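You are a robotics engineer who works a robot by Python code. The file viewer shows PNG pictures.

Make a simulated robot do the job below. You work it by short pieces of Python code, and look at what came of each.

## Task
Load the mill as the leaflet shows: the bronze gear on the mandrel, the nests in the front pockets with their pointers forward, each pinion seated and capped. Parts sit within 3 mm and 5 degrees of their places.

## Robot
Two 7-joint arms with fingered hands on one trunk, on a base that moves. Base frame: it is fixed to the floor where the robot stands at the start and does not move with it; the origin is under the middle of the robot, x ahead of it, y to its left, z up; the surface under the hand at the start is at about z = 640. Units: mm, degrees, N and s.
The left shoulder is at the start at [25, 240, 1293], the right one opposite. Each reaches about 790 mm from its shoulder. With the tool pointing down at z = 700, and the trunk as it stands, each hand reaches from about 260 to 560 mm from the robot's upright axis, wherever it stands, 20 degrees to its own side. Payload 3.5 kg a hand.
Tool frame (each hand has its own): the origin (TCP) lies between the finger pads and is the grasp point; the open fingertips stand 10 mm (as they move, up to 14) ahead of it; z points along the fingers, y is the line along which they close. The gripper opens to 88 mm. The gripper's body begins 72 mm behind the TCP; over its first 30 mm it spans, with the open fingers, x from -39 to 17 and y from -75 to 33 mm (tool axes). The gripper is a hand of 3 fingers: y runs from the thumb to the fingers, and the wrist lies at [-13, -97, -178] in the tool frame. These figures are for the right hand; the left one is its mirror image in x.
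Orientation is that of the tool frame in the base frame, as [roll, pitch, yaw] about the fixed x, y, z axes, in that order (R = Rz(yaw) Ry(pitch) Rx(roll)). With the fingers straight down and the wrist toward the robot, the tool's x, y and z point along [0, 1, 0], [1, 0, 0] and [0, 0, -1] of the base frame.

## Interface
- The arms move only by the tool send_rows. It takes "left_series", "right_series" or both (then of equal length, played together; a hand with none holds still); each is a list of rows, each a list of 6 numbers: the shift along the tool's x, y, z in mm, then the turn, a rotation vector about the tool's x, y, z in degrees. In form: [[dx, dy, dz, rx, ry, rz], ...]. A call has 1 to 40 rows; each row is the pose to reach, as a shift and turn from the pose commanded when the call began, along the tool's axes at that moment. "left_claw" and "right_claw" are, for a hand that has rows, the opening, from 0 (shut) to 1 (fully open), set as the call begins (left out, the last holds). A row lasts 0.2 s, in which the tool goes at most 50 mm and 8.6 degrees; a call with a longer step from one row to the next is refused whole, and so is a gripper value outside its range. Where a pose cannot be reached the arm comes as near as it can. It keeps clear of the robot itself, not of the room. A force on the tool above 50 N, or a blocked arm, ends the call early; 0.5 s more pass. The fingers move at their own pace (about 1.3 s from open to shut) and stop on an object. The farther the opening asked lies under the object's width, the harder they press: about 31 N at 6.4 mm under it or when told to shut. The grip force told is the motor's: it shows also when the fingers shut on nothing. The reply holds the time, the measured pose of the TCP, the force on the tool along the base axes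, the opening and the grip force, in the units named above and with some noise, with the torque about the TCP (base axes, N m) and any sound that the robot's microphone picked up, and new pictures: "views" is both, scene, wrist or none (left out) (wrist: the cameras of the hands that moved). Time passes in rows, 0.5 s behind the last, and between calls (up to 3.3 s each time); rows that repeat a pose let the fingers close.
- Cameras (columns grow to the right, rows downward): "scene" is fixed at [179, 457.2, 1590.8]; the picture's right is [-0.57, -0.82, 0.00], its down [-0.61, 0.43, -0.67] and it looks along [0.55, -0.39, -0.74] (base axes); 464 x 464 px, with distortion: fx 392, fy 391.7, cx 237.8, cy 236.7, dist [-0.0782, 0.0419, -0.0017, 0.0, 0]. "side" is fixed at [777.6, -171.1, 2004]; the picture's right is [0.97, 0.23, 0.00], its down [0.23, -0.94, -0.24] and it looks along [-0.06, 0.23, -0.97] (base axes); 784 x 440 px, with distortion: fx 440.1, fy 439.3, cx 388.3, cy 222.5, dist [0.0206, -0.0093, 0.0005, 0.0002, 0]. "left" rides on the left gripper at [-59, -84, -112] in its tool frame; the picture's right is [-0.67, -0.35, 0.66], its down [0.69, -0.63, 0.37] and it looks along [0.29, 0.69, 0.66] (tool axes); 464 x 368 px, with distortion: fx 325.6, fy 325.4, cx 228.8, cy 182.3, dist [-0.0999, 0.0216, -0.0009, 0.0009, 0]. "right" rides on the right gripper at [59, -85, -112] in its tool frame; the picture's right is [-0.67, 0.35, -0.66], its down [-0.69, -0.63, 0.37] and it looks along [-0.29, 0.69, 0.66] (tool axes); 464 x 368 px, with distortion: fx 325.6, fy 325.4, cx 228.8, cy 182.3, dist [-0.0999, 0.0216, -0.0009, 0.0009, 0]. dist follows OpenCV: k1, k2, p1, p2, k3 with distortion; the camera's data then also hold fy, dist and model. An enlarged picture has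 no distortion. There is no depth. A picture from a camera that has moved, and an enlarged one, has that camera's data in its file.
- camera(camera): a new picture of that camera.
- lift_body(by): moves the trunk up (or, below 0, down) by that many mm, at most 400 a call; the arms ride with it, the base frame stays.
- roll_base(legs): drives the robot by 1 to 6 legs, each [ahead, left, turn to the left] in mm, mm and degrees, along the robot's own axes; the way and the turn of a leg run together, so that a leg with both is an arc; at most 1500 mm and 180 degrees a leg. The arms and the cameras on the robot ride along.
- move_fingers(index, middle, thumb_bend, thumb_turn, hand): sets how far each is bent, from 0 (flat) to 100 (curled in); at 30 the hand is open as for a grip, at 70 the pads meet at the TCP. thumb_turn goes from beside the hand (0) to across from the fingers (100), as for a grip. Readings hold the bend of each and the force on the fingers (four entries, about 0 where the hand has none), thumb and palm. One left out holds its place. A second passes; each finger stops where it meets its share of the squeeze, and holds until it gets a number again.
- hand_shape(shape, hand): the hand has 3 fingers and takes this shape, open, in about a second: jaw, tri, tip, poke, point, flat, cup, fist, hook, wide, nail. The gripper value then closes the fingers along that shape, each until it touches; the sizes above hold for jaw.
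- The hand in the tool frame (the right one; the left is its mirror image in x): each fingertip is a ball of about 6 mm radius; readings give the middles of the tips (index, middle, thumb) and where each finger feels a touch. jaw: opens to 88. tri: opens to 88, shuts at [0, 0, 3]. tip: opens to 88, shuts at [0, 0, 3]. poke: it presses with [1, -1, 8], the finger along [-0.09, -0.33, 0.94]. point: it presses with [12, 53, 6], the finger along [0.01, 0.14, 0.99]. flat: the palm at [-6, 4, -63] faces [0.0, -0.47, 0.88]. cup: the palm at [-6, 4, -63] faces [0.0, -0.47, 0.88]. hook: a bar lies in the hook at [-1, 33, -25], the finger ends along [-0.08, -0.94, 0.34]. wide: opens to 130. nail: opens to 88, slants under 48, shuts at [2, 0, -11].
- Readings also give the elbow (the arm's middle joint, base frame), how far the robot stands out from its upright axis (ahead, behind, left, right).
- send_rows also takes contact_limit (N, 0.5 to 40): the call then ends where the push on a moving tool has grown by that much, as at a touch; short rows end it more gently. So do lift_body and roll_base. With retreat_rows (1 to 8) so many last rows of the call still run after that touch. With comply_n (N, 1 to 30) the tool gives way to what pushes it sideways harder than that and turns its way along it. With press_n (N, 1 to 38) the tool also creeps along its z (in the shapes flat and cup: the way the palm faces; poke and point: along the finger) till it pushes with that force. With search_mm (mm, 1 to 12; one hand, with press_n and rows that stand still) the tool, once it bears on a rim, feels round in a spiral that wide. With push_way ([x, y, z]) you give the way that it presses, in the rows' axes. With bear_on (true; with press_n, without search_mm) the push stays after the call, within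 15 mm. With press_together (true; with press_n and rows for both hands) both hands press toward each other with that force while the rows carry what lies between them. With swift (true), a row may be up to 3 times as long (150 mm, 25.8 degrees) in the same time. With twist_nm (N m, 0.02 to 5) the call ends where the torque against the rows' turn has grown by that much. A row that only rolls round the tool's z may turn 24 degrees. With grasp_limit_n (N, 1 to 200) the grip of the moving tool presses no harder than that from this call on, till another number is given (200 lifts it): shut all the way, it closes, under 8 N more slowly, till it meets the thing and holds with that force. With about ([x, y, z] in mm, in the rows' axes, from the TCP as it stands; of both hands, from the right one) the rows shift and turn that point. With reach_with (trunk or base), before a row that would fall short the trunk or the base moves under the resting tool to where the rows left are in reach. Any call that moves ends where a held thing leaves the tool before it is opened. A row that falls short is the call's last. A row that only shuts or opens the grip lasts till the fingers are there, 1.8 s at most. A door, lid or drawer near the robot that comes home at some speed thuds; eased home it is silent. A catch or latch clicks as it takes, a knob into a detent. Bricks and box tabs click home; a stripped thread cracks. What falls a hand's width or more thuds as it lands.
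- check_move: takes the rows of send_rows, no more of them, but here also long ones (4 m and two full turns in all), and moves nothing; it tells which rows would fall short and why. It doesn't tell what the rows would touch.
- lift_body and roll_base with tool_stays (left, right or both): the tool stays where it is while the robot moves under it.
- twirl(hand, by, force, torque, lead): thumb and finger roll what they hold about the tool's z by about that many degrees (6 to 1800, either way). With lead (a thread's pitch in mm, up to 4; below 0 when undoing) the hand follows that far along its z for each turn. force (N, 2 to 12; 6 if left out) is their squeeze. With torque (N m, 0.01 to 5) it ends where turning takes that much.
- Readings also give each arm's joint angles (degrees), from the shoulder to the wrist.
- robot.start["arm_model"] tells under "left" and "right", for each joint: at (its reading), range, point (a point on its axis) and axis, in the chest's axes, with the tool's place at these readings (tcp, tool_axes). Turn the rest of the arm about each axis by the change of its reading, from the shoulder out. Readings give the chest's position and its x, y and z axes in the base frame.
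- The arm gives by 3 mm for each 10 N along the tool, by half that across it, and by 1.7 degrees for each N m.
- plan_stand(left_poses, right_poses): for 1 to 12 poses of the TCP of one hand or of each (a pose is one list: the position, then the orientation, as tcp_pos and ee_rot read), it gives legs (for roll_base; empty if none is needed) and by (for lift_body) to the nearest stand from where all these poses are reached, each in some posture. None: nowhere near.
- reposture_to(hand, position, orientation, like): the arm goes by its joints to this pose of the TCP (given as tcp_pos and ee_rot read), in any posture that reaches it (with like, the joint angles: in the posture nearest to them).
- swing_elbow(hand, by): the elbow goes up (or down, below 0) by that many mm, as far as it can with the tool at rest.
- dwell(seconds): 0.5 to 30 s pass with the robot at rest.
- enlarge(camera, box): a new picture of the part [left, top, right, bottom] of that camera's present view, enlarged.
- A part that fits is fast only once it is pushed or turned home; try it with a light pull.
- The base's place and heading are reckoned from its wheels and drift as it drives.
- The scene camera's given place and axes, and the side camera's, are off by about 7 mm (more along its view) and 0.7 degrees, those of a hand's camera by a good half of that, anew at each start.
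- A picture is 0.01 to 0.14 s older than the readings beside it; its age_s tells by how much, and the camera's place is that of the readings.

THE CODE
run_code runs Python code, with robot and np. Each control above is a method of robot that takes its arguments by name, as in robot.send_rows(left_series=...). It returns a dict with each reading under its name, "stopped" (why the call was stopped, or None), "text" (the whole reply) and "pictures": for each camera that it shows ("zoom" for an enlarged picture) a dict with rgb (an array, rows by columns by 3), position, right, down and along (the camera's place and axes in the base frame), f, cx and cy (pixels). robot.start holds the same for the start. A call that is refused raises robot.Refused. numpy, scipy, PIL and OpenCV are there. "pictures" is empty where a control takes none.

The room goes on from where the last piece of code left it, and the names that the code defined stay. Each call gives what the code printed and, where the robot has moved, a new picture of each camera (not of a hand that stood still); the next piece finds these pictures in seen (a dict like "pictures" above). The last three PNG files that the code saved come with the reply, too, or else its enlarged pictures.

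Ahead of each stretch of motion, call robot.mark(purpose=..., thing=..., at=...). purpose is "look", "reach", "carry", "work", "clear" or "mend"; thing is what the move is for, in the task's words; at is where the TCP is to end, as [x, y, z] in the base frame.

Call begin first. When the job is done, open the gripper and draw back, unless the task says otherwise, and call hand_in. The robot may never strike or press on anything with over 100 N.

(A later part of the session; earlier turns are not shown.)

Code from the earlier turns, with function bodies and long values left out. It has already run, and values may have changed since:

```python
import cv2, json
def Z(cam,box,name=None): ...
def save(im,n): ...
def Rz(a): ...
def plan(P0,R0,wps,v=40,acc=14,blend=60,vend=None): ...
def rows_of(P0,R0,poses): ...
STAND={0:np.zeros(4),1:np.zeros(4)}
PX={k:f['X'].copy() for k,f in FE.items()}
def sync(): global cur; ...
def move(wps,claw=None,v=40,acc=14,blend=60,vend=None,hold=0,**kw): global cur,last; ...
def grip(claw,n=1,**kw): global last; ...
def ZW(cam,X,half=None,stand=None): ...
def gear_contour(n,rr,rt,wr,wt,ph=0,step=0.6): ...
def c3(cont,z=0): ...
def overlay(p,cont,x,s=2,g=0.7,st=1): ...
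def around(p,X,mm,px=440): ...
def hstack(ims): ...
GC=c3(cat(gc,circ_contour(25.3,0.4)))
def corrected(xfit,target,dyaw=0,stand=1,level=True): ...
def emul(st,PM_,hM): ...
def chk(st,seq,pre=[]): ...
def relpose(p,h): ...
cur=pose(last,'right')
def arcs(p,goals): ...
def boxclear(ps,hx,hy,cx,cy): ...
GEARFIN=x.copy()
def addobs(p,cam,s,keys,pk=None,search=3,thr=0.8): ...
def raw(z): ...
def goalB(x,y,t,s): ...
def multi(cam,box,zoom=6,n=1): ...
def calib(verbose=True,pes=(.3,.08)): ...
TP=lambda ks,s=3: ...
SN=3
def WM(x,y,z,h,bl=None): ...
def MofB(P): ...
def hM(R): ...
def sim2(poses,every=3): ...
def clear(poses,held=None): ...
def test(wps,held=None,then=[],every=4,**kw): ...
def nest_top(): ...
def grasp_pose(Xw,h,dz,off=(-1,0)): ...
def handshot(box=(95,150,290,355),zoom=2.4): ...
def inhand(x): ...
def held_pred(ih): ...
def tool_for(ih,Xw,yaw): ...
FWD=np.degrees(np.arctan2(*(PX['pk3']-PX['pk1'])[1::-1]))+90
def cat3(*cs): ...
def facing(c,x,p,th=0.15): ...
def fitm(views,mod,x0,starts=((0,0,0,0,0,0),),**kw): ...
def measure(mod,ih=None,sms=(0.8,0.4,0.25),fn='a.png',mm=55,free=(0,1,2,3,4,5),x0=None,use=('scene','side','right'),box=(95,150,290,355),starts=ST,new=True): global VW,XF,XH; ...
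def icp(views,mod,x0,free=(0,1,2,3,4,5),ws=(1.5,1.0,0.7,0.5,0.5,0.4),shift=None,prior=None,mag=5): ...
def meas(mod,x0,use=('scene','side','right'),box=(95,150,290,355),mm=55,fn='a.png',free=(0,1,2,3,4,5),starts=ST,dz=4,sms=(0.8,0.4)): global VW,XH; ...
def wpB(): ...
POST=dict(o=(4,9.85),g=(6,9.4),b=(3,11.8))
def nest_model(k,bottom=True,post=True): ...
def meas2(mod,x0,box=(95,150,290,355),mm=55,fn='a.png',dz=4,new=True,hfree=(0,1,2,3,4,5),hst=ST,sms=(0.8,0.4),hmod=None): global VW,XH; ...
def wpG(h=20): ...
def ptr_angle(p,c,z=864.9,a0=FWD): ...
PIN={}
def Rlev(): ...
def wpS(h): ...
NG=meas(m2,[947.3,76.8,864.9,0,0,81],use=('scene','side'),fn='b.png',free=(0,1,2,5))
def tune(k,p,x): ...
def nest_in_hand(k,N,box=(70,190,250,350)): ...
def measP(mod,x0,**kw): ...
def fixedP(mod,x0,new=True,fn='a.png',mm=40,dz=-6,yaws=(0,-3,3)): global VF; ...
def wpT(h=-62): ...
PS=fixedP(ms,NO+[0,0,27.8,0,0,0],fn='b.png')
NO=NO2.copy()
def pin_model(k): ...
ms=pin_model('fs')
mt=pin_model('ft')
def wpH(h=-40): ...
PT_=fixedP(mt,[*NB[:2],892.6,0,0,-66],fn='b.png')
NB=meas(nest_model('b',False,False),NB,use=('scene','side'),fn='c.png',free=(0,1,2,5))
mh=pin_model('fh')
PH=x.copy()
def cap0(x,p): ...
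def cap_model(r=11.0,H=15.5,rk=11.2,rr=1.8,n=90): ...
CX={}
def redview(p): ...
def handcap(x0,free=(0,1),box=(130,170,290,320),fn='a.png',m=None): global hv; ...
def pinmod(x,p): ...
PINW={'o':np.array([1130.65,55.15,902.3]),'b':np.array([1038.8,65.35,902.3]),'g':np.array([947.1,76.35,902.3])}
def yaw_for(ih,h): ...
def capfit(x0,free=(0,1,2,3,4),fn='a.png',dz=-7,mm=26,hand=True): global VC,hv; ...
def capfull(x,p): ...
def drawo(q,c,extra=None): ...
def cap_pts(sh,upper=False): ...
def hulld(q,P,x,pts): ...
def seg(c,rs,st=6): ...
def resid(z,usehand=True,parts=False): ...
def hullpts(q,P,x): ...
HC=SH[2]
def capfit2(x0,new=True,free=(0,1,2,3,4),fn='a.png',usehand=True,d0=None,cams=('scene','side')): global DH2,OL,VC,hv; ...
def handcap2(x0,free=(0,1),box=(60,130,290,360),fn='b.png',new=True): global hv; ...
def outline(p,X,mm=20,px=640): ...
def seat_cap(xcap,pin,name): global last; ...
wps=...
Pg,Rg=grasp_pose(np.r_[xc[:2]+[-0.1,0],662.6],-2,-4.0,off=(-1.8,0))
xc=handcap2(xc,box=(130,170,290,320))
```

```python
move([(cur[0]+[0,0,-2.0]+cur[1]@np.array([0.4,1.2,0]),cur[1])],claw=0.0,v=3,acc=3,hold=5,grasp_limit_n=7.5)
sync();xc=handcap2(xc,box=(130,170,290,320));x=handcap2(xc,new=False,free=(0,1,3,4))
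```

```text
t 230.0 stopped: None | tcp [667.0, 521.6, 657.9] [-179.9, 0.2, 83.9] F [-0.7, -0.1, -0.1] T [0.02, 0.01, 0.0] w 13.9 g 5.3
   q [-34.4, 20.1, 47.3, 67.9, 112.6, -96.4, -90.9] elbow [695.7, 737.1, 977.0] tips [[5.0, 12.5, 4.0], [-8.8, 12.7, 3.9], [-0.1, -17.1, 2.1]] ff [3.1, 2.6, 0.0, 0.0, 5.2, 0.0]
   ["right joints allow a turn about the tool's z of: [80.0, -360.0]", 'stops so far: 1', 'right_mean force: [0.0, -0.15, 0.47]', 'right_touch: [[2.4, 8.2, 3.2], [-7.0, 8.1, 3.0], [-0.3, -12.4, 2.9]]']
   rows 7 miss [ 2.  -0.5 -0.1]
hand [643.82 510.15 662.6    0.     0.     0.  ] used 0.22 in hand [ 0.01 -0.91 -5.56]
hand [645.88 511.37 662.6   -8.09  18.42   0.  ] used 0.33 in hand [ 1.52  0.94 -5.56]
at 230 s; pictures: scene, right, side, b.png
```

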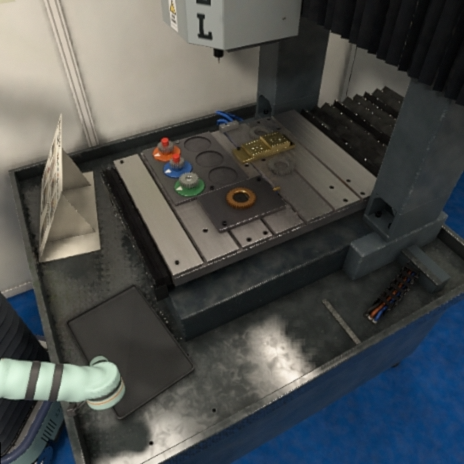

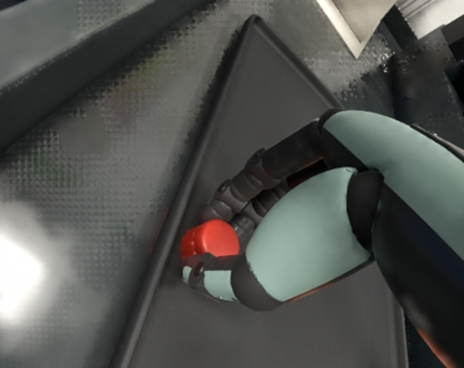

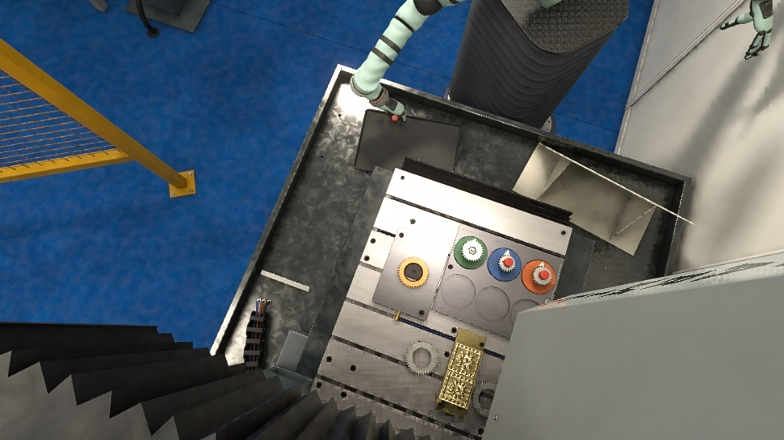

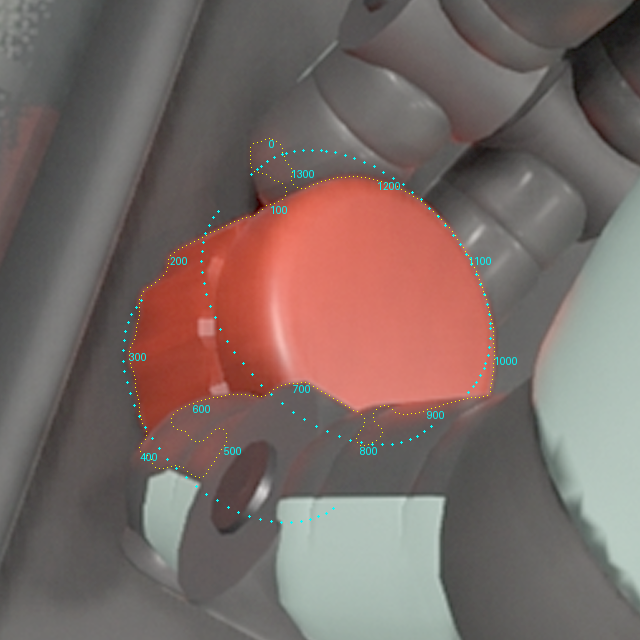

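```python
def outline(p,X,mm=20,px=640):
    q=around(p,X,mm,px);im=cv2.GaussianBlur(q['rgb'].astype(np.float32),(0,0),1.5);R,G,B=im[...,0],im[...,1],im[...,2]
    org=((G-B)>0.27*(R-B))&(R-B>45)&(G>48)
    d=(R-0.5*(G+B))*(~org)
    core=((d>0.52*R)&(d>25)).astype(np.uint8);core=cv2.morphologyEx(core,cv2.MORPH_OPEN,np.ones((9,9)));core=cv2.morphologyEx(core,cv2.MORPH_CLOSE,cv2.getStructuringElement(cv2.MORPH_ELLIPSE,(41,41)))
    near=cv2.dilate(core,cv2.getStructuringElement(cv2.MORPH_ELLIPSE,(37,37)))>0
    loc=cv2.dilate(d,np.ones((21,21)));lo=cv2.erode(d,np.ones((21,21)))
    mask=((((d>0.5*(loc+np.maximum(lo,-8)))&(d>22))|(d>55))&near)|(core>0)&(d>55)
    mask=cv2.morphologyEx(mask.astype(np.uint8),cv2.MORPH_OPEN,cv2.getStructuringElement(cv2.MORPH_ELLIPSE,(15,15)))
    mask=cv2.morphologyEx(mask,cv2.MORPH_CLOSE,cv2.getStructuringElement(cv2.MORPH_ELLIPSE,(21,21)))
    n,lab=cv2.connectedComponents(mask);k=lab[px//2-40,px//2] or np.bincount(lab[lab>0]).argmax()
    c=max(cv2.findContours((lab==k).astype(np.uint8),cv2.RETR_EXTERNAL,cv2.CHAIN_APPROX_NONE)[0],key=len)[:,0].astype(float)
    return q,c
xc=handcap2(np.r_[643.5,509,662.6,0,0,0],new=False);x=handcap2(xc,new=False,free=(0,1,3,4))
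ihc=inhand(xc)
CAPB=capfit2(np.r_[PINW['b'][:2],910.5,0,0,0],usehand=False)
Pt,Rt=tool_for(ihc,PINW['g']+[0,0,HC+14],yaw_for(ihc,-60));print(Pt,MofB(Pt),hM(Rt))
wps=[(cur[0]+[0,0,45],cur[1],25),WM(585,555,800,-10,60),WM(620,435,940,-33,70),WM(780,275,958,-52,120),(Pt+[0,0,22],Rt,22),(Pt,Rt)]
test(wps,held=(12,13),then=[(Pt-[0,0,26],Rt)],every=50)
```

```text
hand [642.63 508.99 662.6    0.     0.     0.  ] used 0.64 in hand [-1.31 -1.91 -5.56]
hand [642.02 509.49 662.6   -2.58  -3.79   0.  ] used 0.66 in hand [-0.91 -2.6  -5.56]
pred [1038.8    65.35  910.5     0.      0.      0.  ] 
cap  [1038.78   65.64  911.12    0.11   -1.55    0.  ] bottom [1039.25   65.67  893.92] d [-0.32 -1.14  0.08] used [0.97, 0.91] in hand [-380.99  455.45 -254.4 ]
[989.25  99.1  927.58] [934.84 180.09 927.94] -59.999999999999986
rows 22 clear {'table': 37, 'plate': 22, 'pins': 0}
0 [584. 578. 665.] -2 err 0.0 [-35.  20.  48.  70. 112. -97. -89.] elb [594. 800. 977.] wr [487. 570. 843.]
21 [935. 180. 928.] -60 err 0.0 [ 24.  55.  14.  71.  68. -82.  26.] elb [ 741.  504. 1046.] wr [ 876.  258. 1106.]
every row is in reach
at 230 s; pictures: scene, side, b.png, a.png
```

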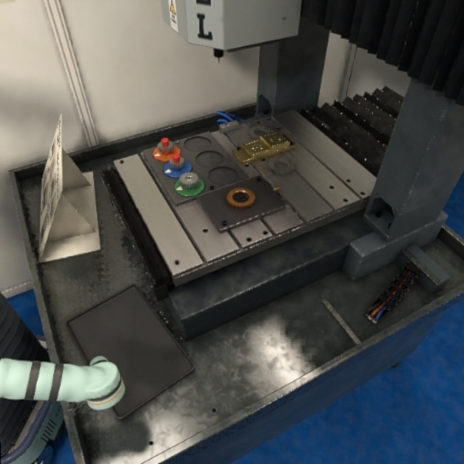

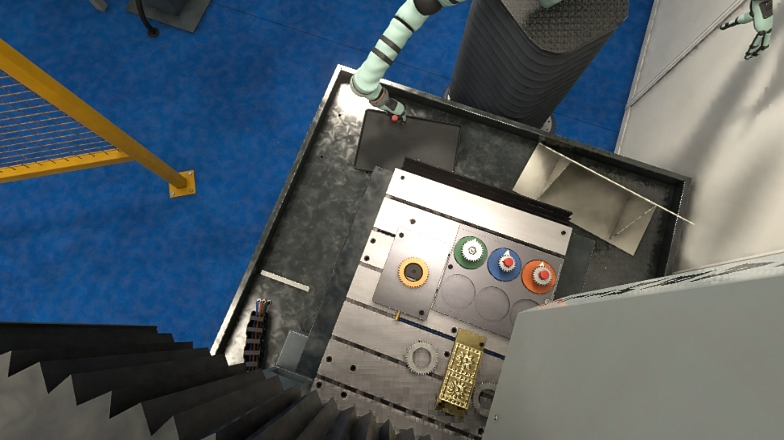

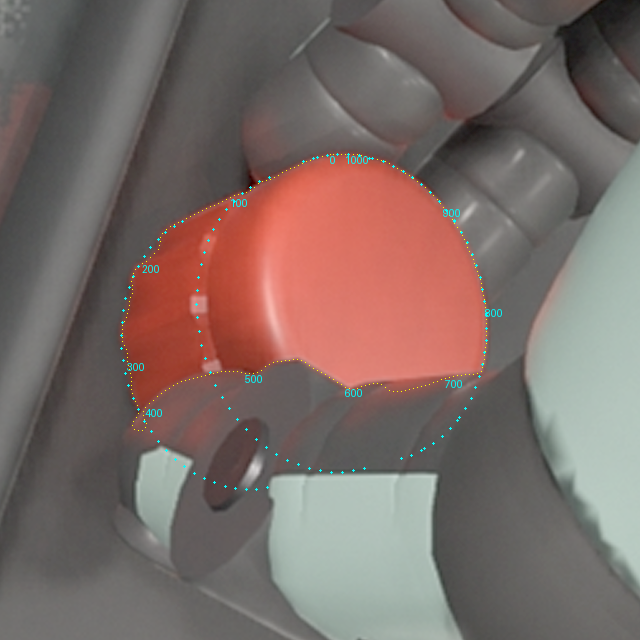

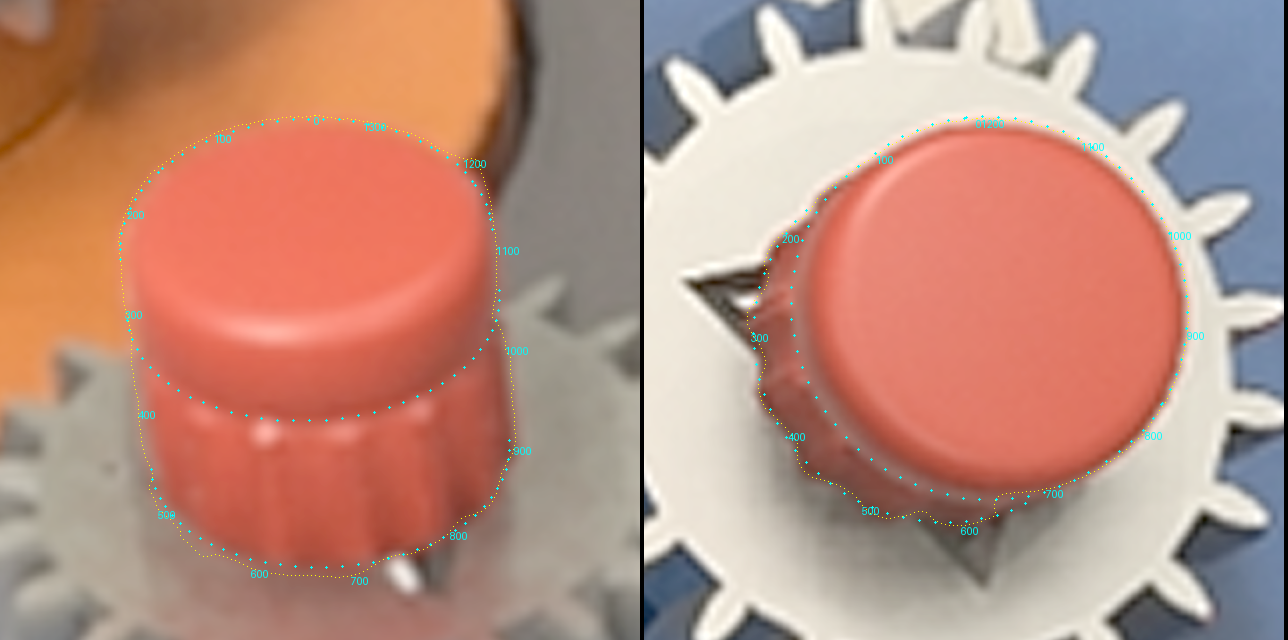

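```python
robot.mark(purpose='carry',thing='third cap onto the pin of the green nest',at=[float(a) for a in (Pt-[0,0,24])])
move(wps);sync()
xcap=capfit2(held_pred(ihc)+np.r_[0,1,-0.5,0,0,0],d0=np.array([0,-1.2,0.3]))
```

```text
t 235.4 stopped: None | tcp [991.9, 102.5, 928.4] [-179.8, 0.2, 26.5] F [-0.8, 0.0, -0.7] T [-0.01, 0.03, -0.02] w 13.8 g 4.9
   q [21.0, 69.6, -5.3, 73.0, 78.5, -67.9, 32.5] elbow [777.3, 424.7, 1100.3] tips [[5.3, 11.1, 3.2], [-9.2, 12.5, 3.9], [1.2, -16.4, 3.0]] ff [2.3, 3.0, 0.0, 0.1, 4.4, 0.0]
   ["right joints allow a turn about the tool's z of: [110.0, -60.0]", 'stops so far: 1', 'right_touch: [[3.1, 7.0, 3.5], [-7.7, 7.9, 2.8], [-0.1, -12.6, 2.7]]']
   rows 22 miss [2.7 3.4 0.8]
pred [949.61  79.65 935.16   0.01   0.2  -57.52] 
cap  [948.28  79.29 932.29  -3.9   -1.08 -57.52] bottom [948.61  78.12 915.13] d [-0.89 -1.51  1.66] used [0.7, 0.37, 0.59] in hand [-2.26 -3.02 -2.18]
at 235 s; pictures: scene, right, side, a.png
```

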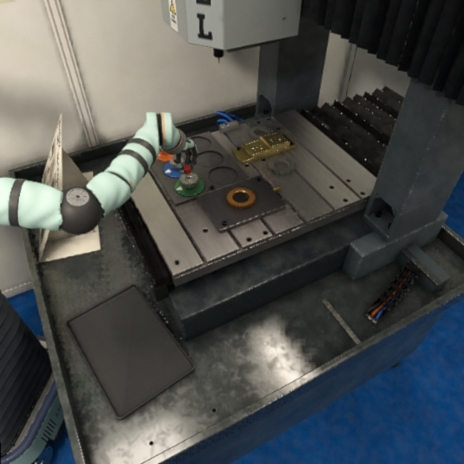

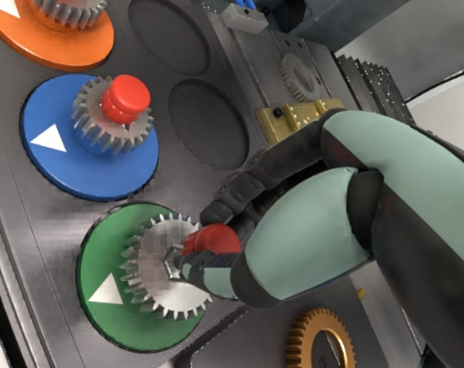

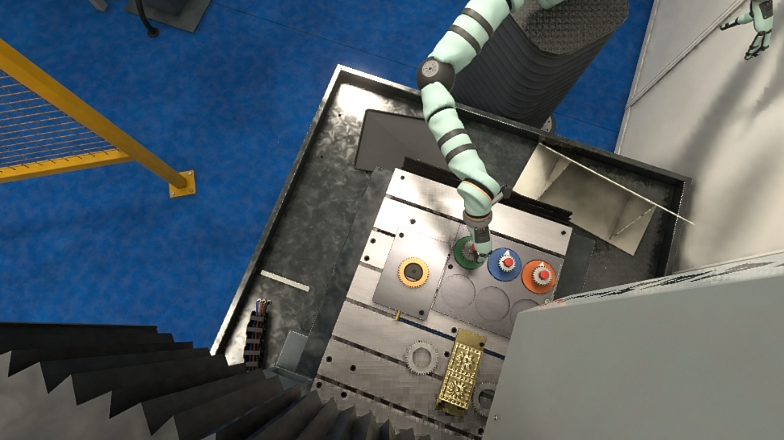

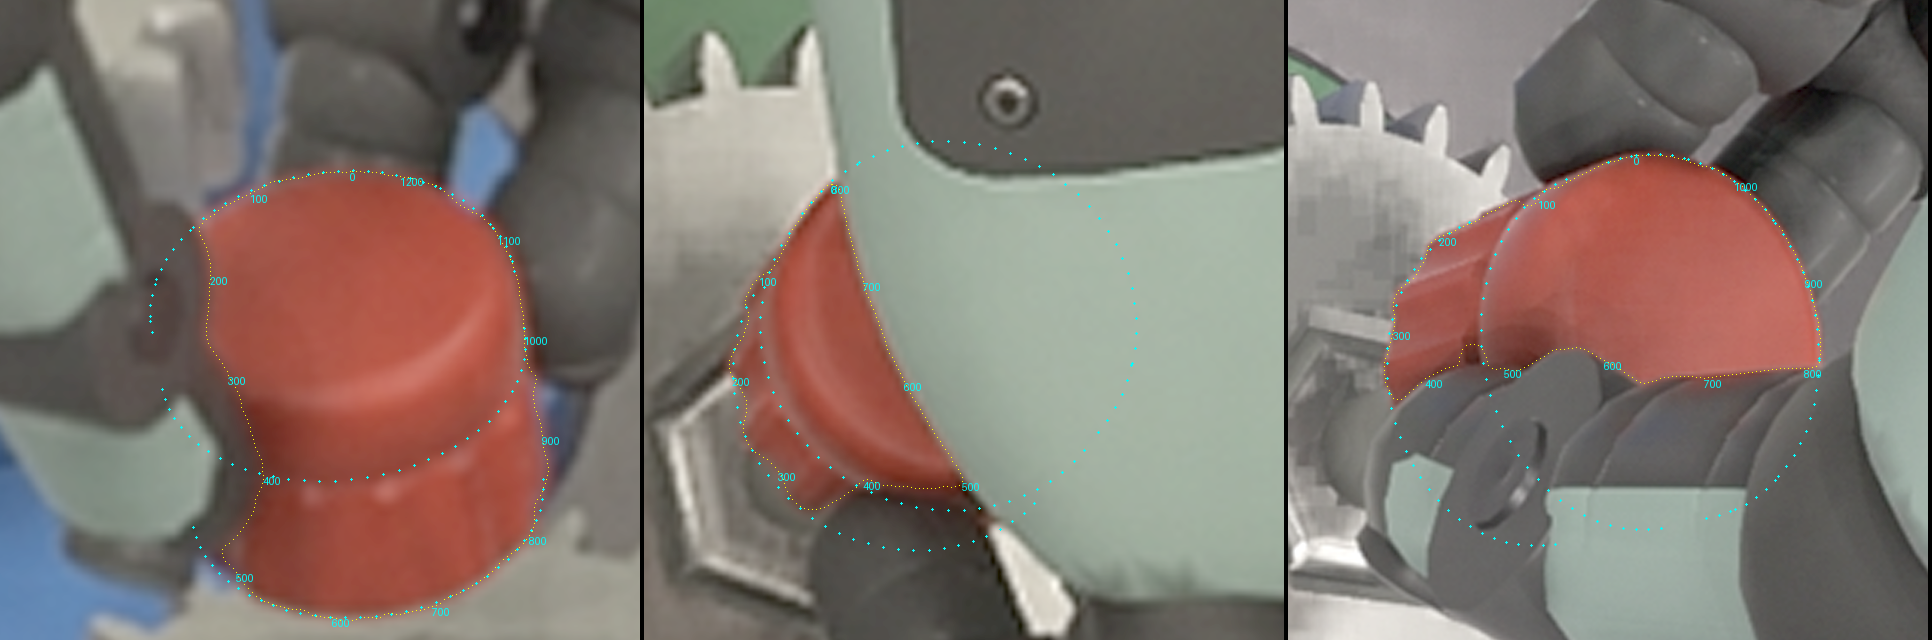

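```python
DH=DH2.copy();xx=xcap.copy();xx[3:5]=[-3.4,-0.7]
P1,R1=corrected(xx,PINW['g']+[0,0,HC+3.5],dyaw=0,stand=SN)
move([(P1,R1)],v=4.5,acc=4.5,contact_limit=4);sync();print(cur[0]-P1)
xcap=capfit2(np.r_[PINW['g']+[0,0,HC+3.5]+Rz(STAND[SN][3])@(cur[0]-P1),0,0,0])
```

```text
t 236.8 stopped: None | tcp [989.8, 99.7, 919.8] [-176.9, -0.3, 26.1] F [0.9, -0.1, 1.3] T [-0.02, -0.03, -0.02] w 14.2 g 5.3
   q [24.1, 68.5, -6.7, 68.5, 81.0, -70.6, 30.5] elbow [795.3, 419.5, 1097.4] tips [[4.7, 11.5, 3.5], [-9.2, 12.5, 3.9], [0.1, -14.9, 1.8]] ff [2.2, 3.1, 0.0, 0.0, 4.7, 0.0]
   ["right joints allow a turn about the tool's z of: [100.0, -50.0]", 'stops so far: 1', 'right_touch: [[2.3, 6.9, 2.8], [-7.9, 9.2, 3.3], [-1.6, -11.7, 3.5]]']
   rows 6 miss [-0.8  1.  -0.5]
[0.11 0.75 0.37]
pred [947.24  77.1  923.38   0.     0.     0.  ] 
cap  [945.9   75.88 924.23   0.25  -0.78   0.  ] bottom [946.13  75.96 907.03] d [ 0.31 -0.69  0.97] used [0.72, 0.34, 0.55] in hand [-3.98 -2.47 -3.1 ]
at 237 s; pictures: scene, right, side, a.png
```

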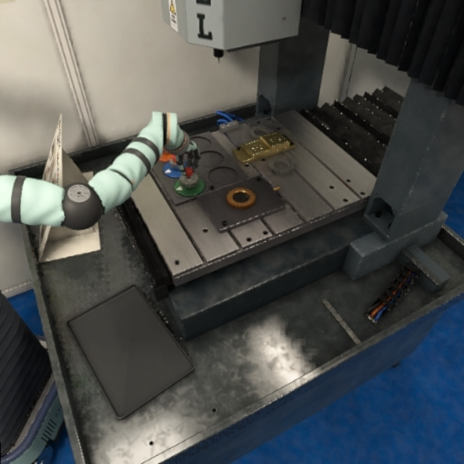

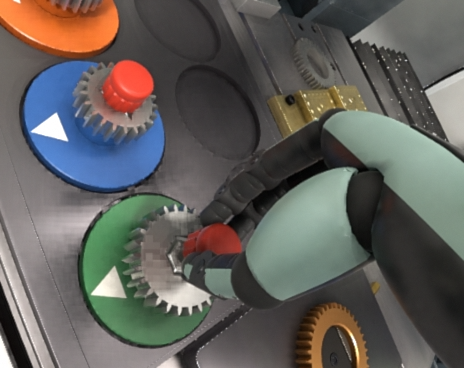

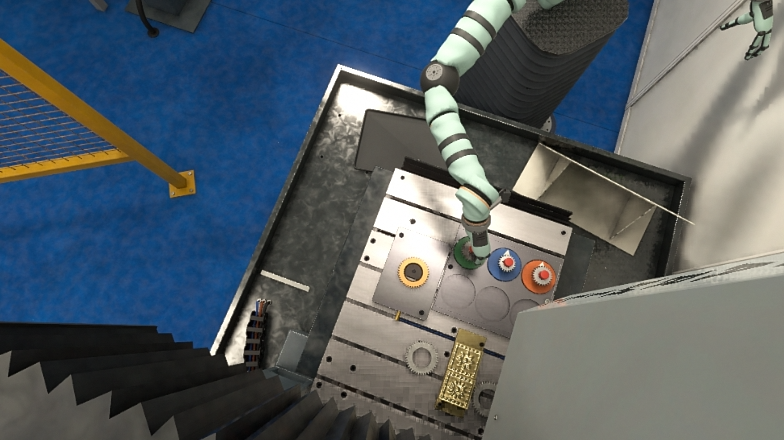

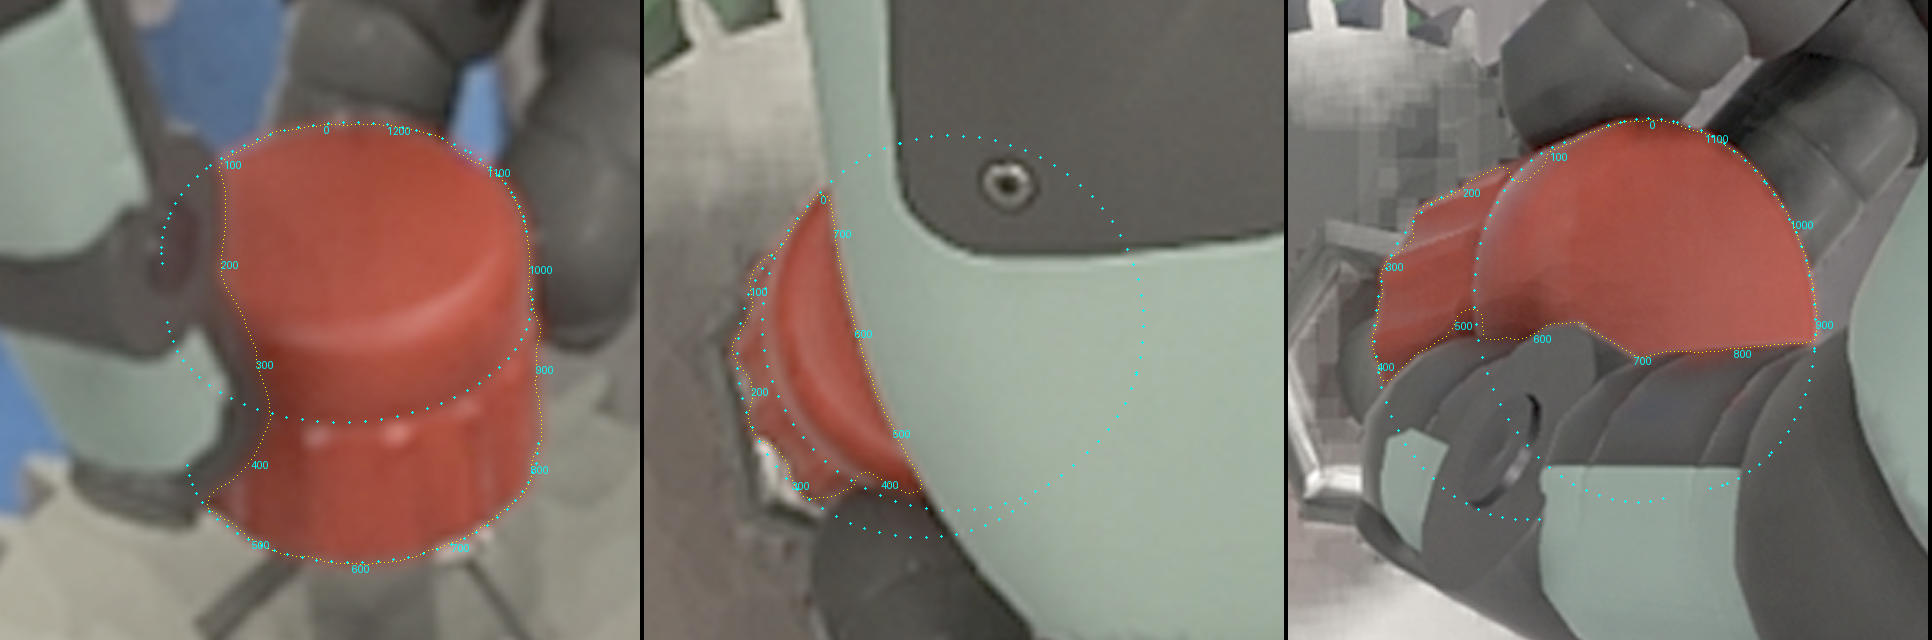

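```python
P2=seat_cap(xcap,PINW['g'],'third cap')
xcap=capfit2(np.r_[PINW['g'][:2],910.6+max(0,(cur[0]-P2)[2]),0,0,0],usehand=False)
```

```text
t 238.9 stopped: None | tcp [991.0, 100.3, 906.3] [-176.4, -0.3, 26.0] F [-0.3, -0.3, 3.0] T [-0.03, -0.01, 0.01] w 14.2 g 6.8
   q [24.3, 67.1, -7.6, 67.1, 79.6, -69.2, 29.7] elbow [796.0, 421.0, 1090.9] tips [[4.9, 10.2, 2.5], [-9.5, 12.1, 2.7], [0.1, -14.9, 1.8]] ff [2.7, 3.6, 0.0, 0.0, 5.9, 0.0]
   ["right joints allow a turn about the tool's z of: [100.0, -50.0]", 'stops so far: 1', 'right_touch: [[2.8, 7.1, 5.2], [-8.6, 9.2, 2.7], [0.1, -12.5, 1.8]]']
   rows 9 miss [-0.5  0.2  1.2]
left [-0.84  1.06 -1.07]
t 240.1 stopped: None | tcp [991.4, 100.0, 902.1] [-176.6, 0.1, 26.1] F [-0.1, -0.3, 11.5] T [-0.06, 0.04, 0.01] w 12.6 g 18.3
   q [24.5, 66.6, -7.8, 66.5, 78.9, -68.6, 29.2] elbow [800.4, 423.1, 1089.9] tips [[4.9, 7.2, 1.7], [-10.6, 11.4, 1.9], [1.1, -13.3, 2.1]] ff [8.1, 9.5, 0.0, 0.1, 15.6, 0.1]
   ["right joints allow a turn about the tool's z of: [100.0, -50.0]", 'heard: snap', 'stops so far: 1', 'right_mean force: [0.31, -0.81, 8.83]', 'right_touch: [[2.3, 6.5, 2.5], [-9.2, 9.9, 3.7], [-0.3, -10.9, 1.0]]']
left [ 0.82  0.13 -3.63]
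pred [947.1   76.35 910.6    0.     0.     0.  ] 
cap  [947.22  76.53 910.4   -0.46   1.21   0.  ] bottom [946.86  76.39 893.2 ] d [-0.89 -1.51  1.66] used [0.7, 0.35] in hand [-4.38 -2.72 -6.91]
at 240 s; pictures: scene, right, side, a.png
```

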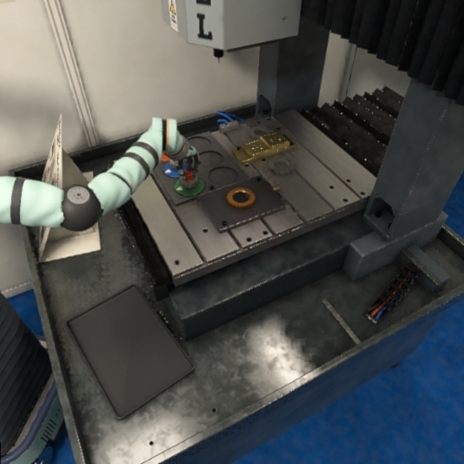

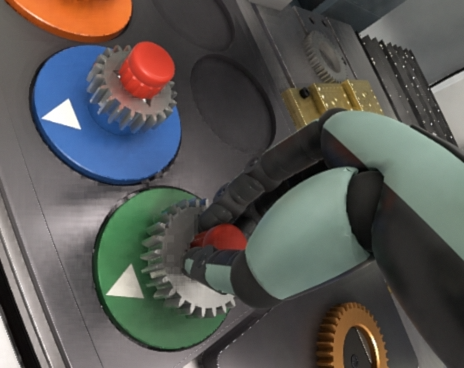

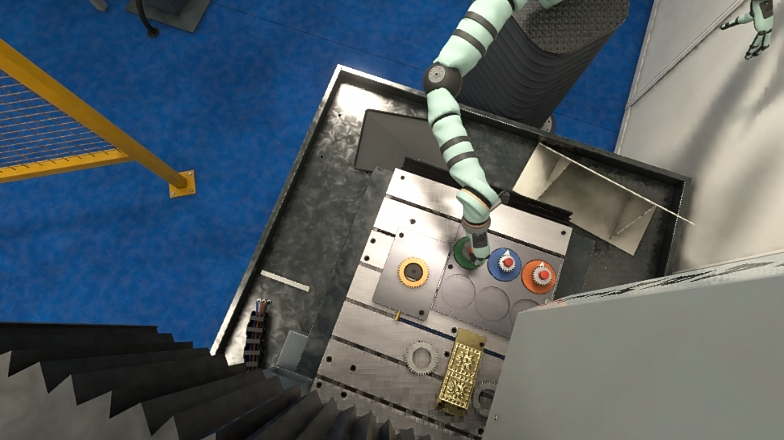

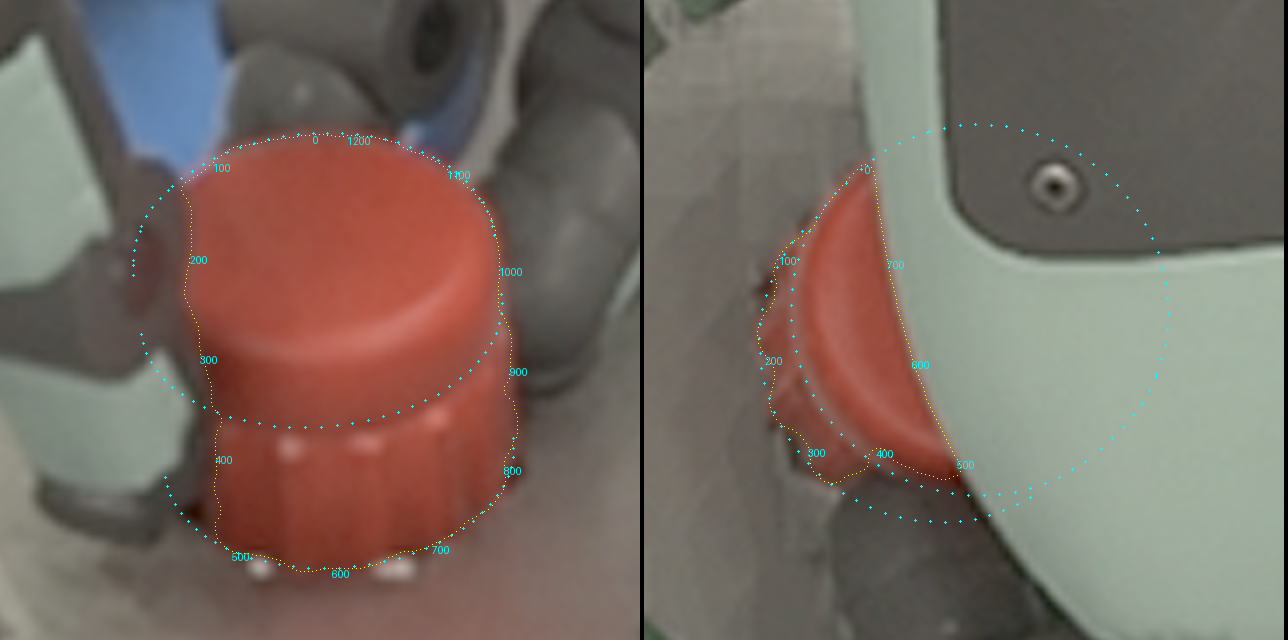

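```python
end=WM(730,420,1000,-50)
robot.mark(purpose='clear',thing='third cap and the loaded mill',at=[float(a) for a in end[0]])
grip(0.44);sync()
wps=[(cur[0]+[0,0,62],cur[1],28),WM(820,285,990,-55,90),end]
ps=plan(cur[0],cur[1],wps,40,14,60,None);t=robot.check_move(right_series=rows_of(cur[0],cur[1],ps))['text'].split('\nright fingertips')[0];print(len(ps),clear(ps),t)
if 'every row is in reach' in t: move(wps,claw=1.0);sync()
```

```text
t 242.7 stopped: None | tcp [992.4, 98.9, 902.8] [-176.6, 0.0, 26.1] F [-0.2, 0.3, -0.1] T [0.01, 0.02, 0.03] w 38.4 g 0.0
   q [24.3, 67.0, -7.6, 67.2, 79.2, -69.0, 29.7] elbow [797.2, 425.3, 1089.4] tips [[5.1, 24.6, 2.5], [-9.2, 25.0, 2.9], [-0.4, -26.5, 3.1]] ff [0.0, 0.1, 0.0, 0.0, 0.0, 0.0]
   ["right joints allow a turn about the tool's z of: [100.0, -50.0]", 'stops so far: 1', 'right_mean force: [0.48, 0.34, 0.4]']
13 {'table': 46, 'plate': 31, 'pins': 12} every row is in reach
t 245.8 stopped: None | tcp [799.3, 352.3, 990.4] [179.9, 0.1, 36.5] F [-0.4, 0.4, 0.2] T [0.01, 0.0, -0.01] w 87.1 g 0.1
   q [-48.8, 46.7, 60.1, 125.0, 101.8, -80.4, 17.7] elbow [611.9, 677.1, 1102.4] tips [[4.6, 48.7, 3.3], [-8.8, 50.3, 2.8], [0.2, -49.8, 0.8]] ff [0.0, 0.0, 0.0, 0.0, 0.1, 0.0]
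   ["right joints allow a turn about the tool's z of: [90.0, -90.0]", 'stops so far: 1']
   rows 13 miss [-2.5 -0.5 -9.2]
at 246 s; pictures: scene, right, side
```

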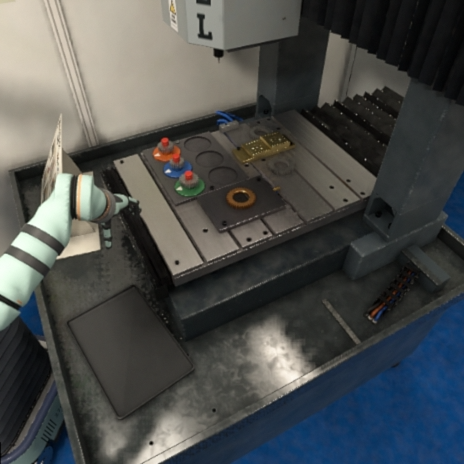

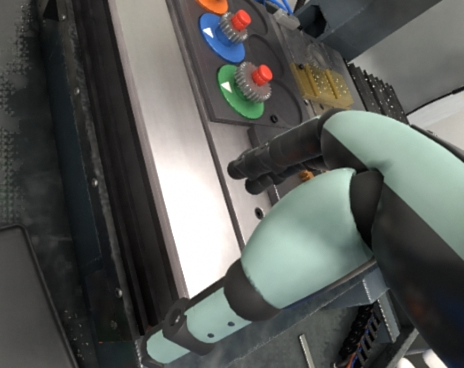

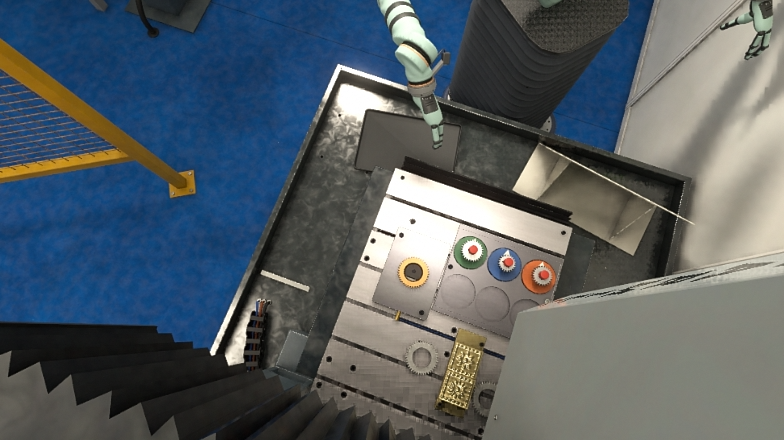

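```python
for nm,N,Pn,md,pk in (('o',NO,PS,ms,'pk3'),('b',NB,PT_,mt,'pk2'),('g',NG,PH,mh,'pk1')):
    xc=capfit2(np.r_[PINW[nm][:2],910.6,0,0,0],usehand=False,fn='c.png');V=VC
    d=PIN[[k for k in PIN if PIN[k]['n']=={'o':4,'b':3,'g':6}[nm]][0]]
    G_=c3(gear_contour(d['nt'],d['rt']-3.9,d['rt'],0.95,0.3,d['ph'],0.5))
    xq,_,e,f=icp(V,lambda x,p:G_,Pn,ws=(1,.7,.5,.4))
    kk=[k for k in POST if POST[k][0]=={'o':4,'b':3,'g':6}[nm]][0]
    xn,_,e2,f2=icp(V,nest_model(kk,bottom=False,post=False),N,ws=(1,.7,.5,.4))
    print('==',nm,'pinion',xq,e,'\n   nest',xn,e2,'off pocket',np.round(xn[:2]-PX[pk][:2],1),'pointer',[float(ptr_angle(v,xn)[0]-FWD).__round__(1) for v in V])
Vg=[ZW(c,np.array(GEARFIN[:3])) for c in ('scene','side')]
try:
    mg=GC if callable(GC) else (lambda x,p:(GC if GC[0].shape[1]==3 else c3(GC)))
    print('gear',GEARFIN,icp(Vg,mg,np.array(GEARFIN,float),ws=(1,.7,.5,.4)))
except Exception as ex: print('gear fit',ex)
pa=Z('scene',[135,115,295,255]);pb=Z('side',[370,215,570,327])
save(hstack([cv2.resize(pa['rgb'],None,fx=1.5,fy=1.5),pb['rgb']]),'a.png')
save(hstack([around(p,np.array(GEARFIN[:3]),55,500)['rgb'] for p in Vg]),'b.png')
```

```text
pred [1130.65   55.15  910.6     0.      0.      0.  ] 
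cap  [1130.37   55.31  911.03   -0.27   -1.04    0.  ] bottom [1130.68   55.23  893.83] d [-0.89 -1.51  1.66] used [0.99, 0.89] in hand [142.12 433.75  81.18]
== o pinion [1130.75   55.11  892.56   -0.15    0.02   83.13] 0.098 
   nest [1130.32   55.09  864.6     0.15   -1.76   83.78] 0.11 off pocket [ 0.3 -0.5] pointer [0.3, 0.1]
pred [1038.8    65.35  910.6     0.      0.      0.  ] 
cap  [1038.79   65.63  911.12    0.06   -1.47    0.  ] bottom [1039.23   65.65  893.92] d [-0.89 -1.51  1.66] used [0.97, 0.91] in hand [ 71.87 374.09  81.14]
== b pinion [1038.69   65.03  892.82   -0.01    0.26  -64.52] 0.1 
   nest [1038.62   65.41  864.77    0.58   -1.28   85.27] 0.106 off pocket [ 0.2 -0.4] pointer [0.8, 1.4]
pred [947.1   76.35 910.6    0.     0.     0.  ] 
cap  [946.54  75.7  911.1    1.02  -0.6    0.  ] bottom [946.72  76.01 893.9 ] d [-0.89 -1.51  1.66] used [0.99, 0.83] in hand [  0.94 314.27  81.22]
== g pinion [946.52  75.87 892.68  -0.1   -0.03  -7.75] 0.101 
   nest [946.42  75.75 864.73   0.28  -1.45  81.11] 0.113 off pocket [-0.6 -0.1] pointer [-2.8, -2.3]
gear [811.76 -12.06 877.99  -0.02  -0.     7.44] (array([812.35, -11.63, 877.93,  -0.12,   0.04,   7.41]), array([0., 0., 0.]), 0.118, [np.float64(0.83), np.float64(0.72)])
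at 246 s; pictures: c.png, a.png, b.png
```

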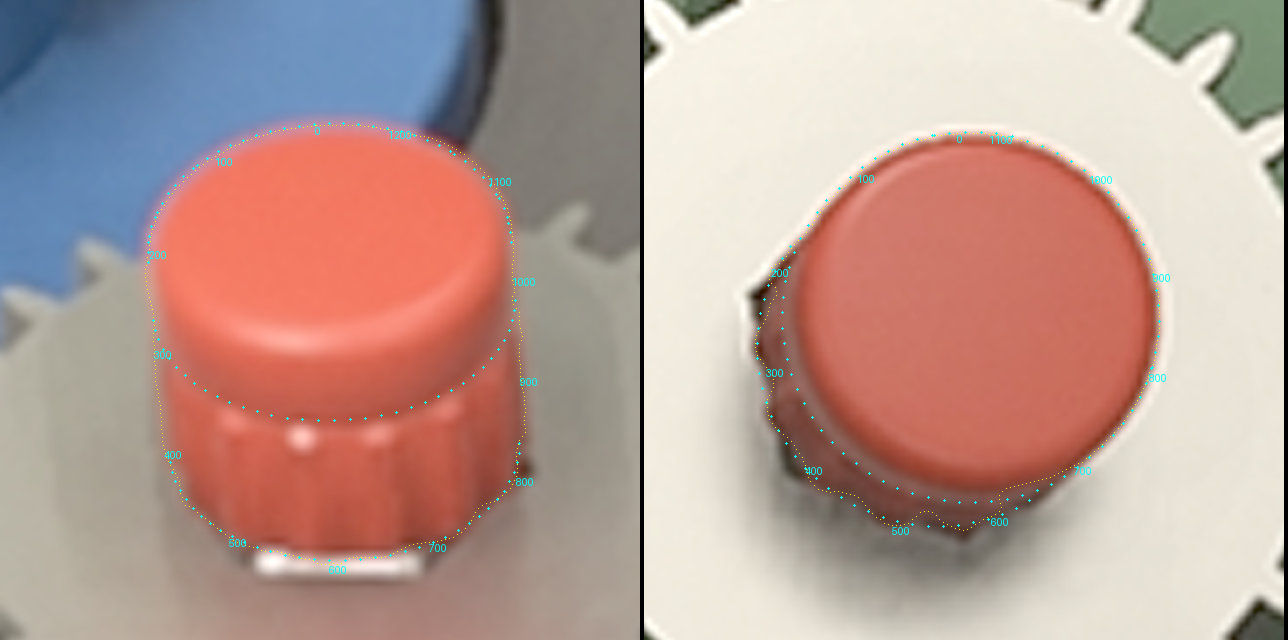

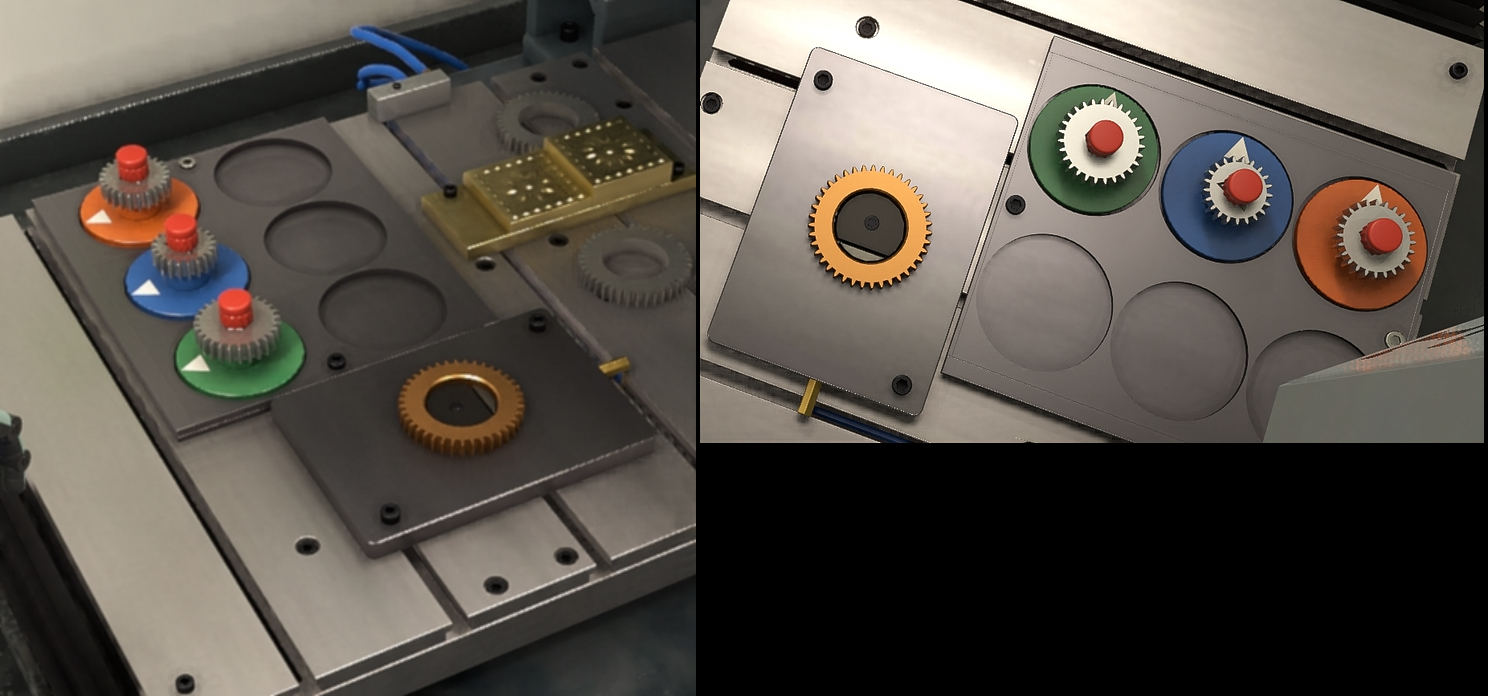

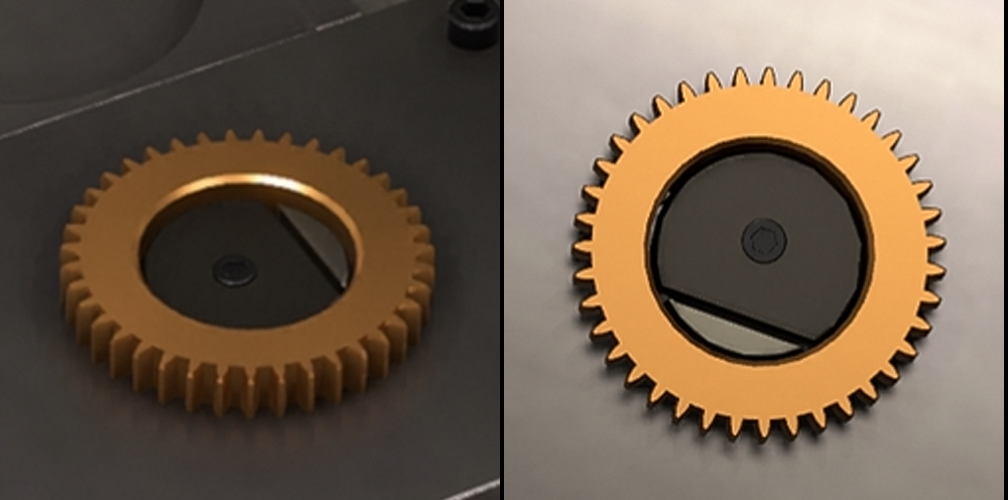

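Request:
hand_in()

```text
Handed in.
```

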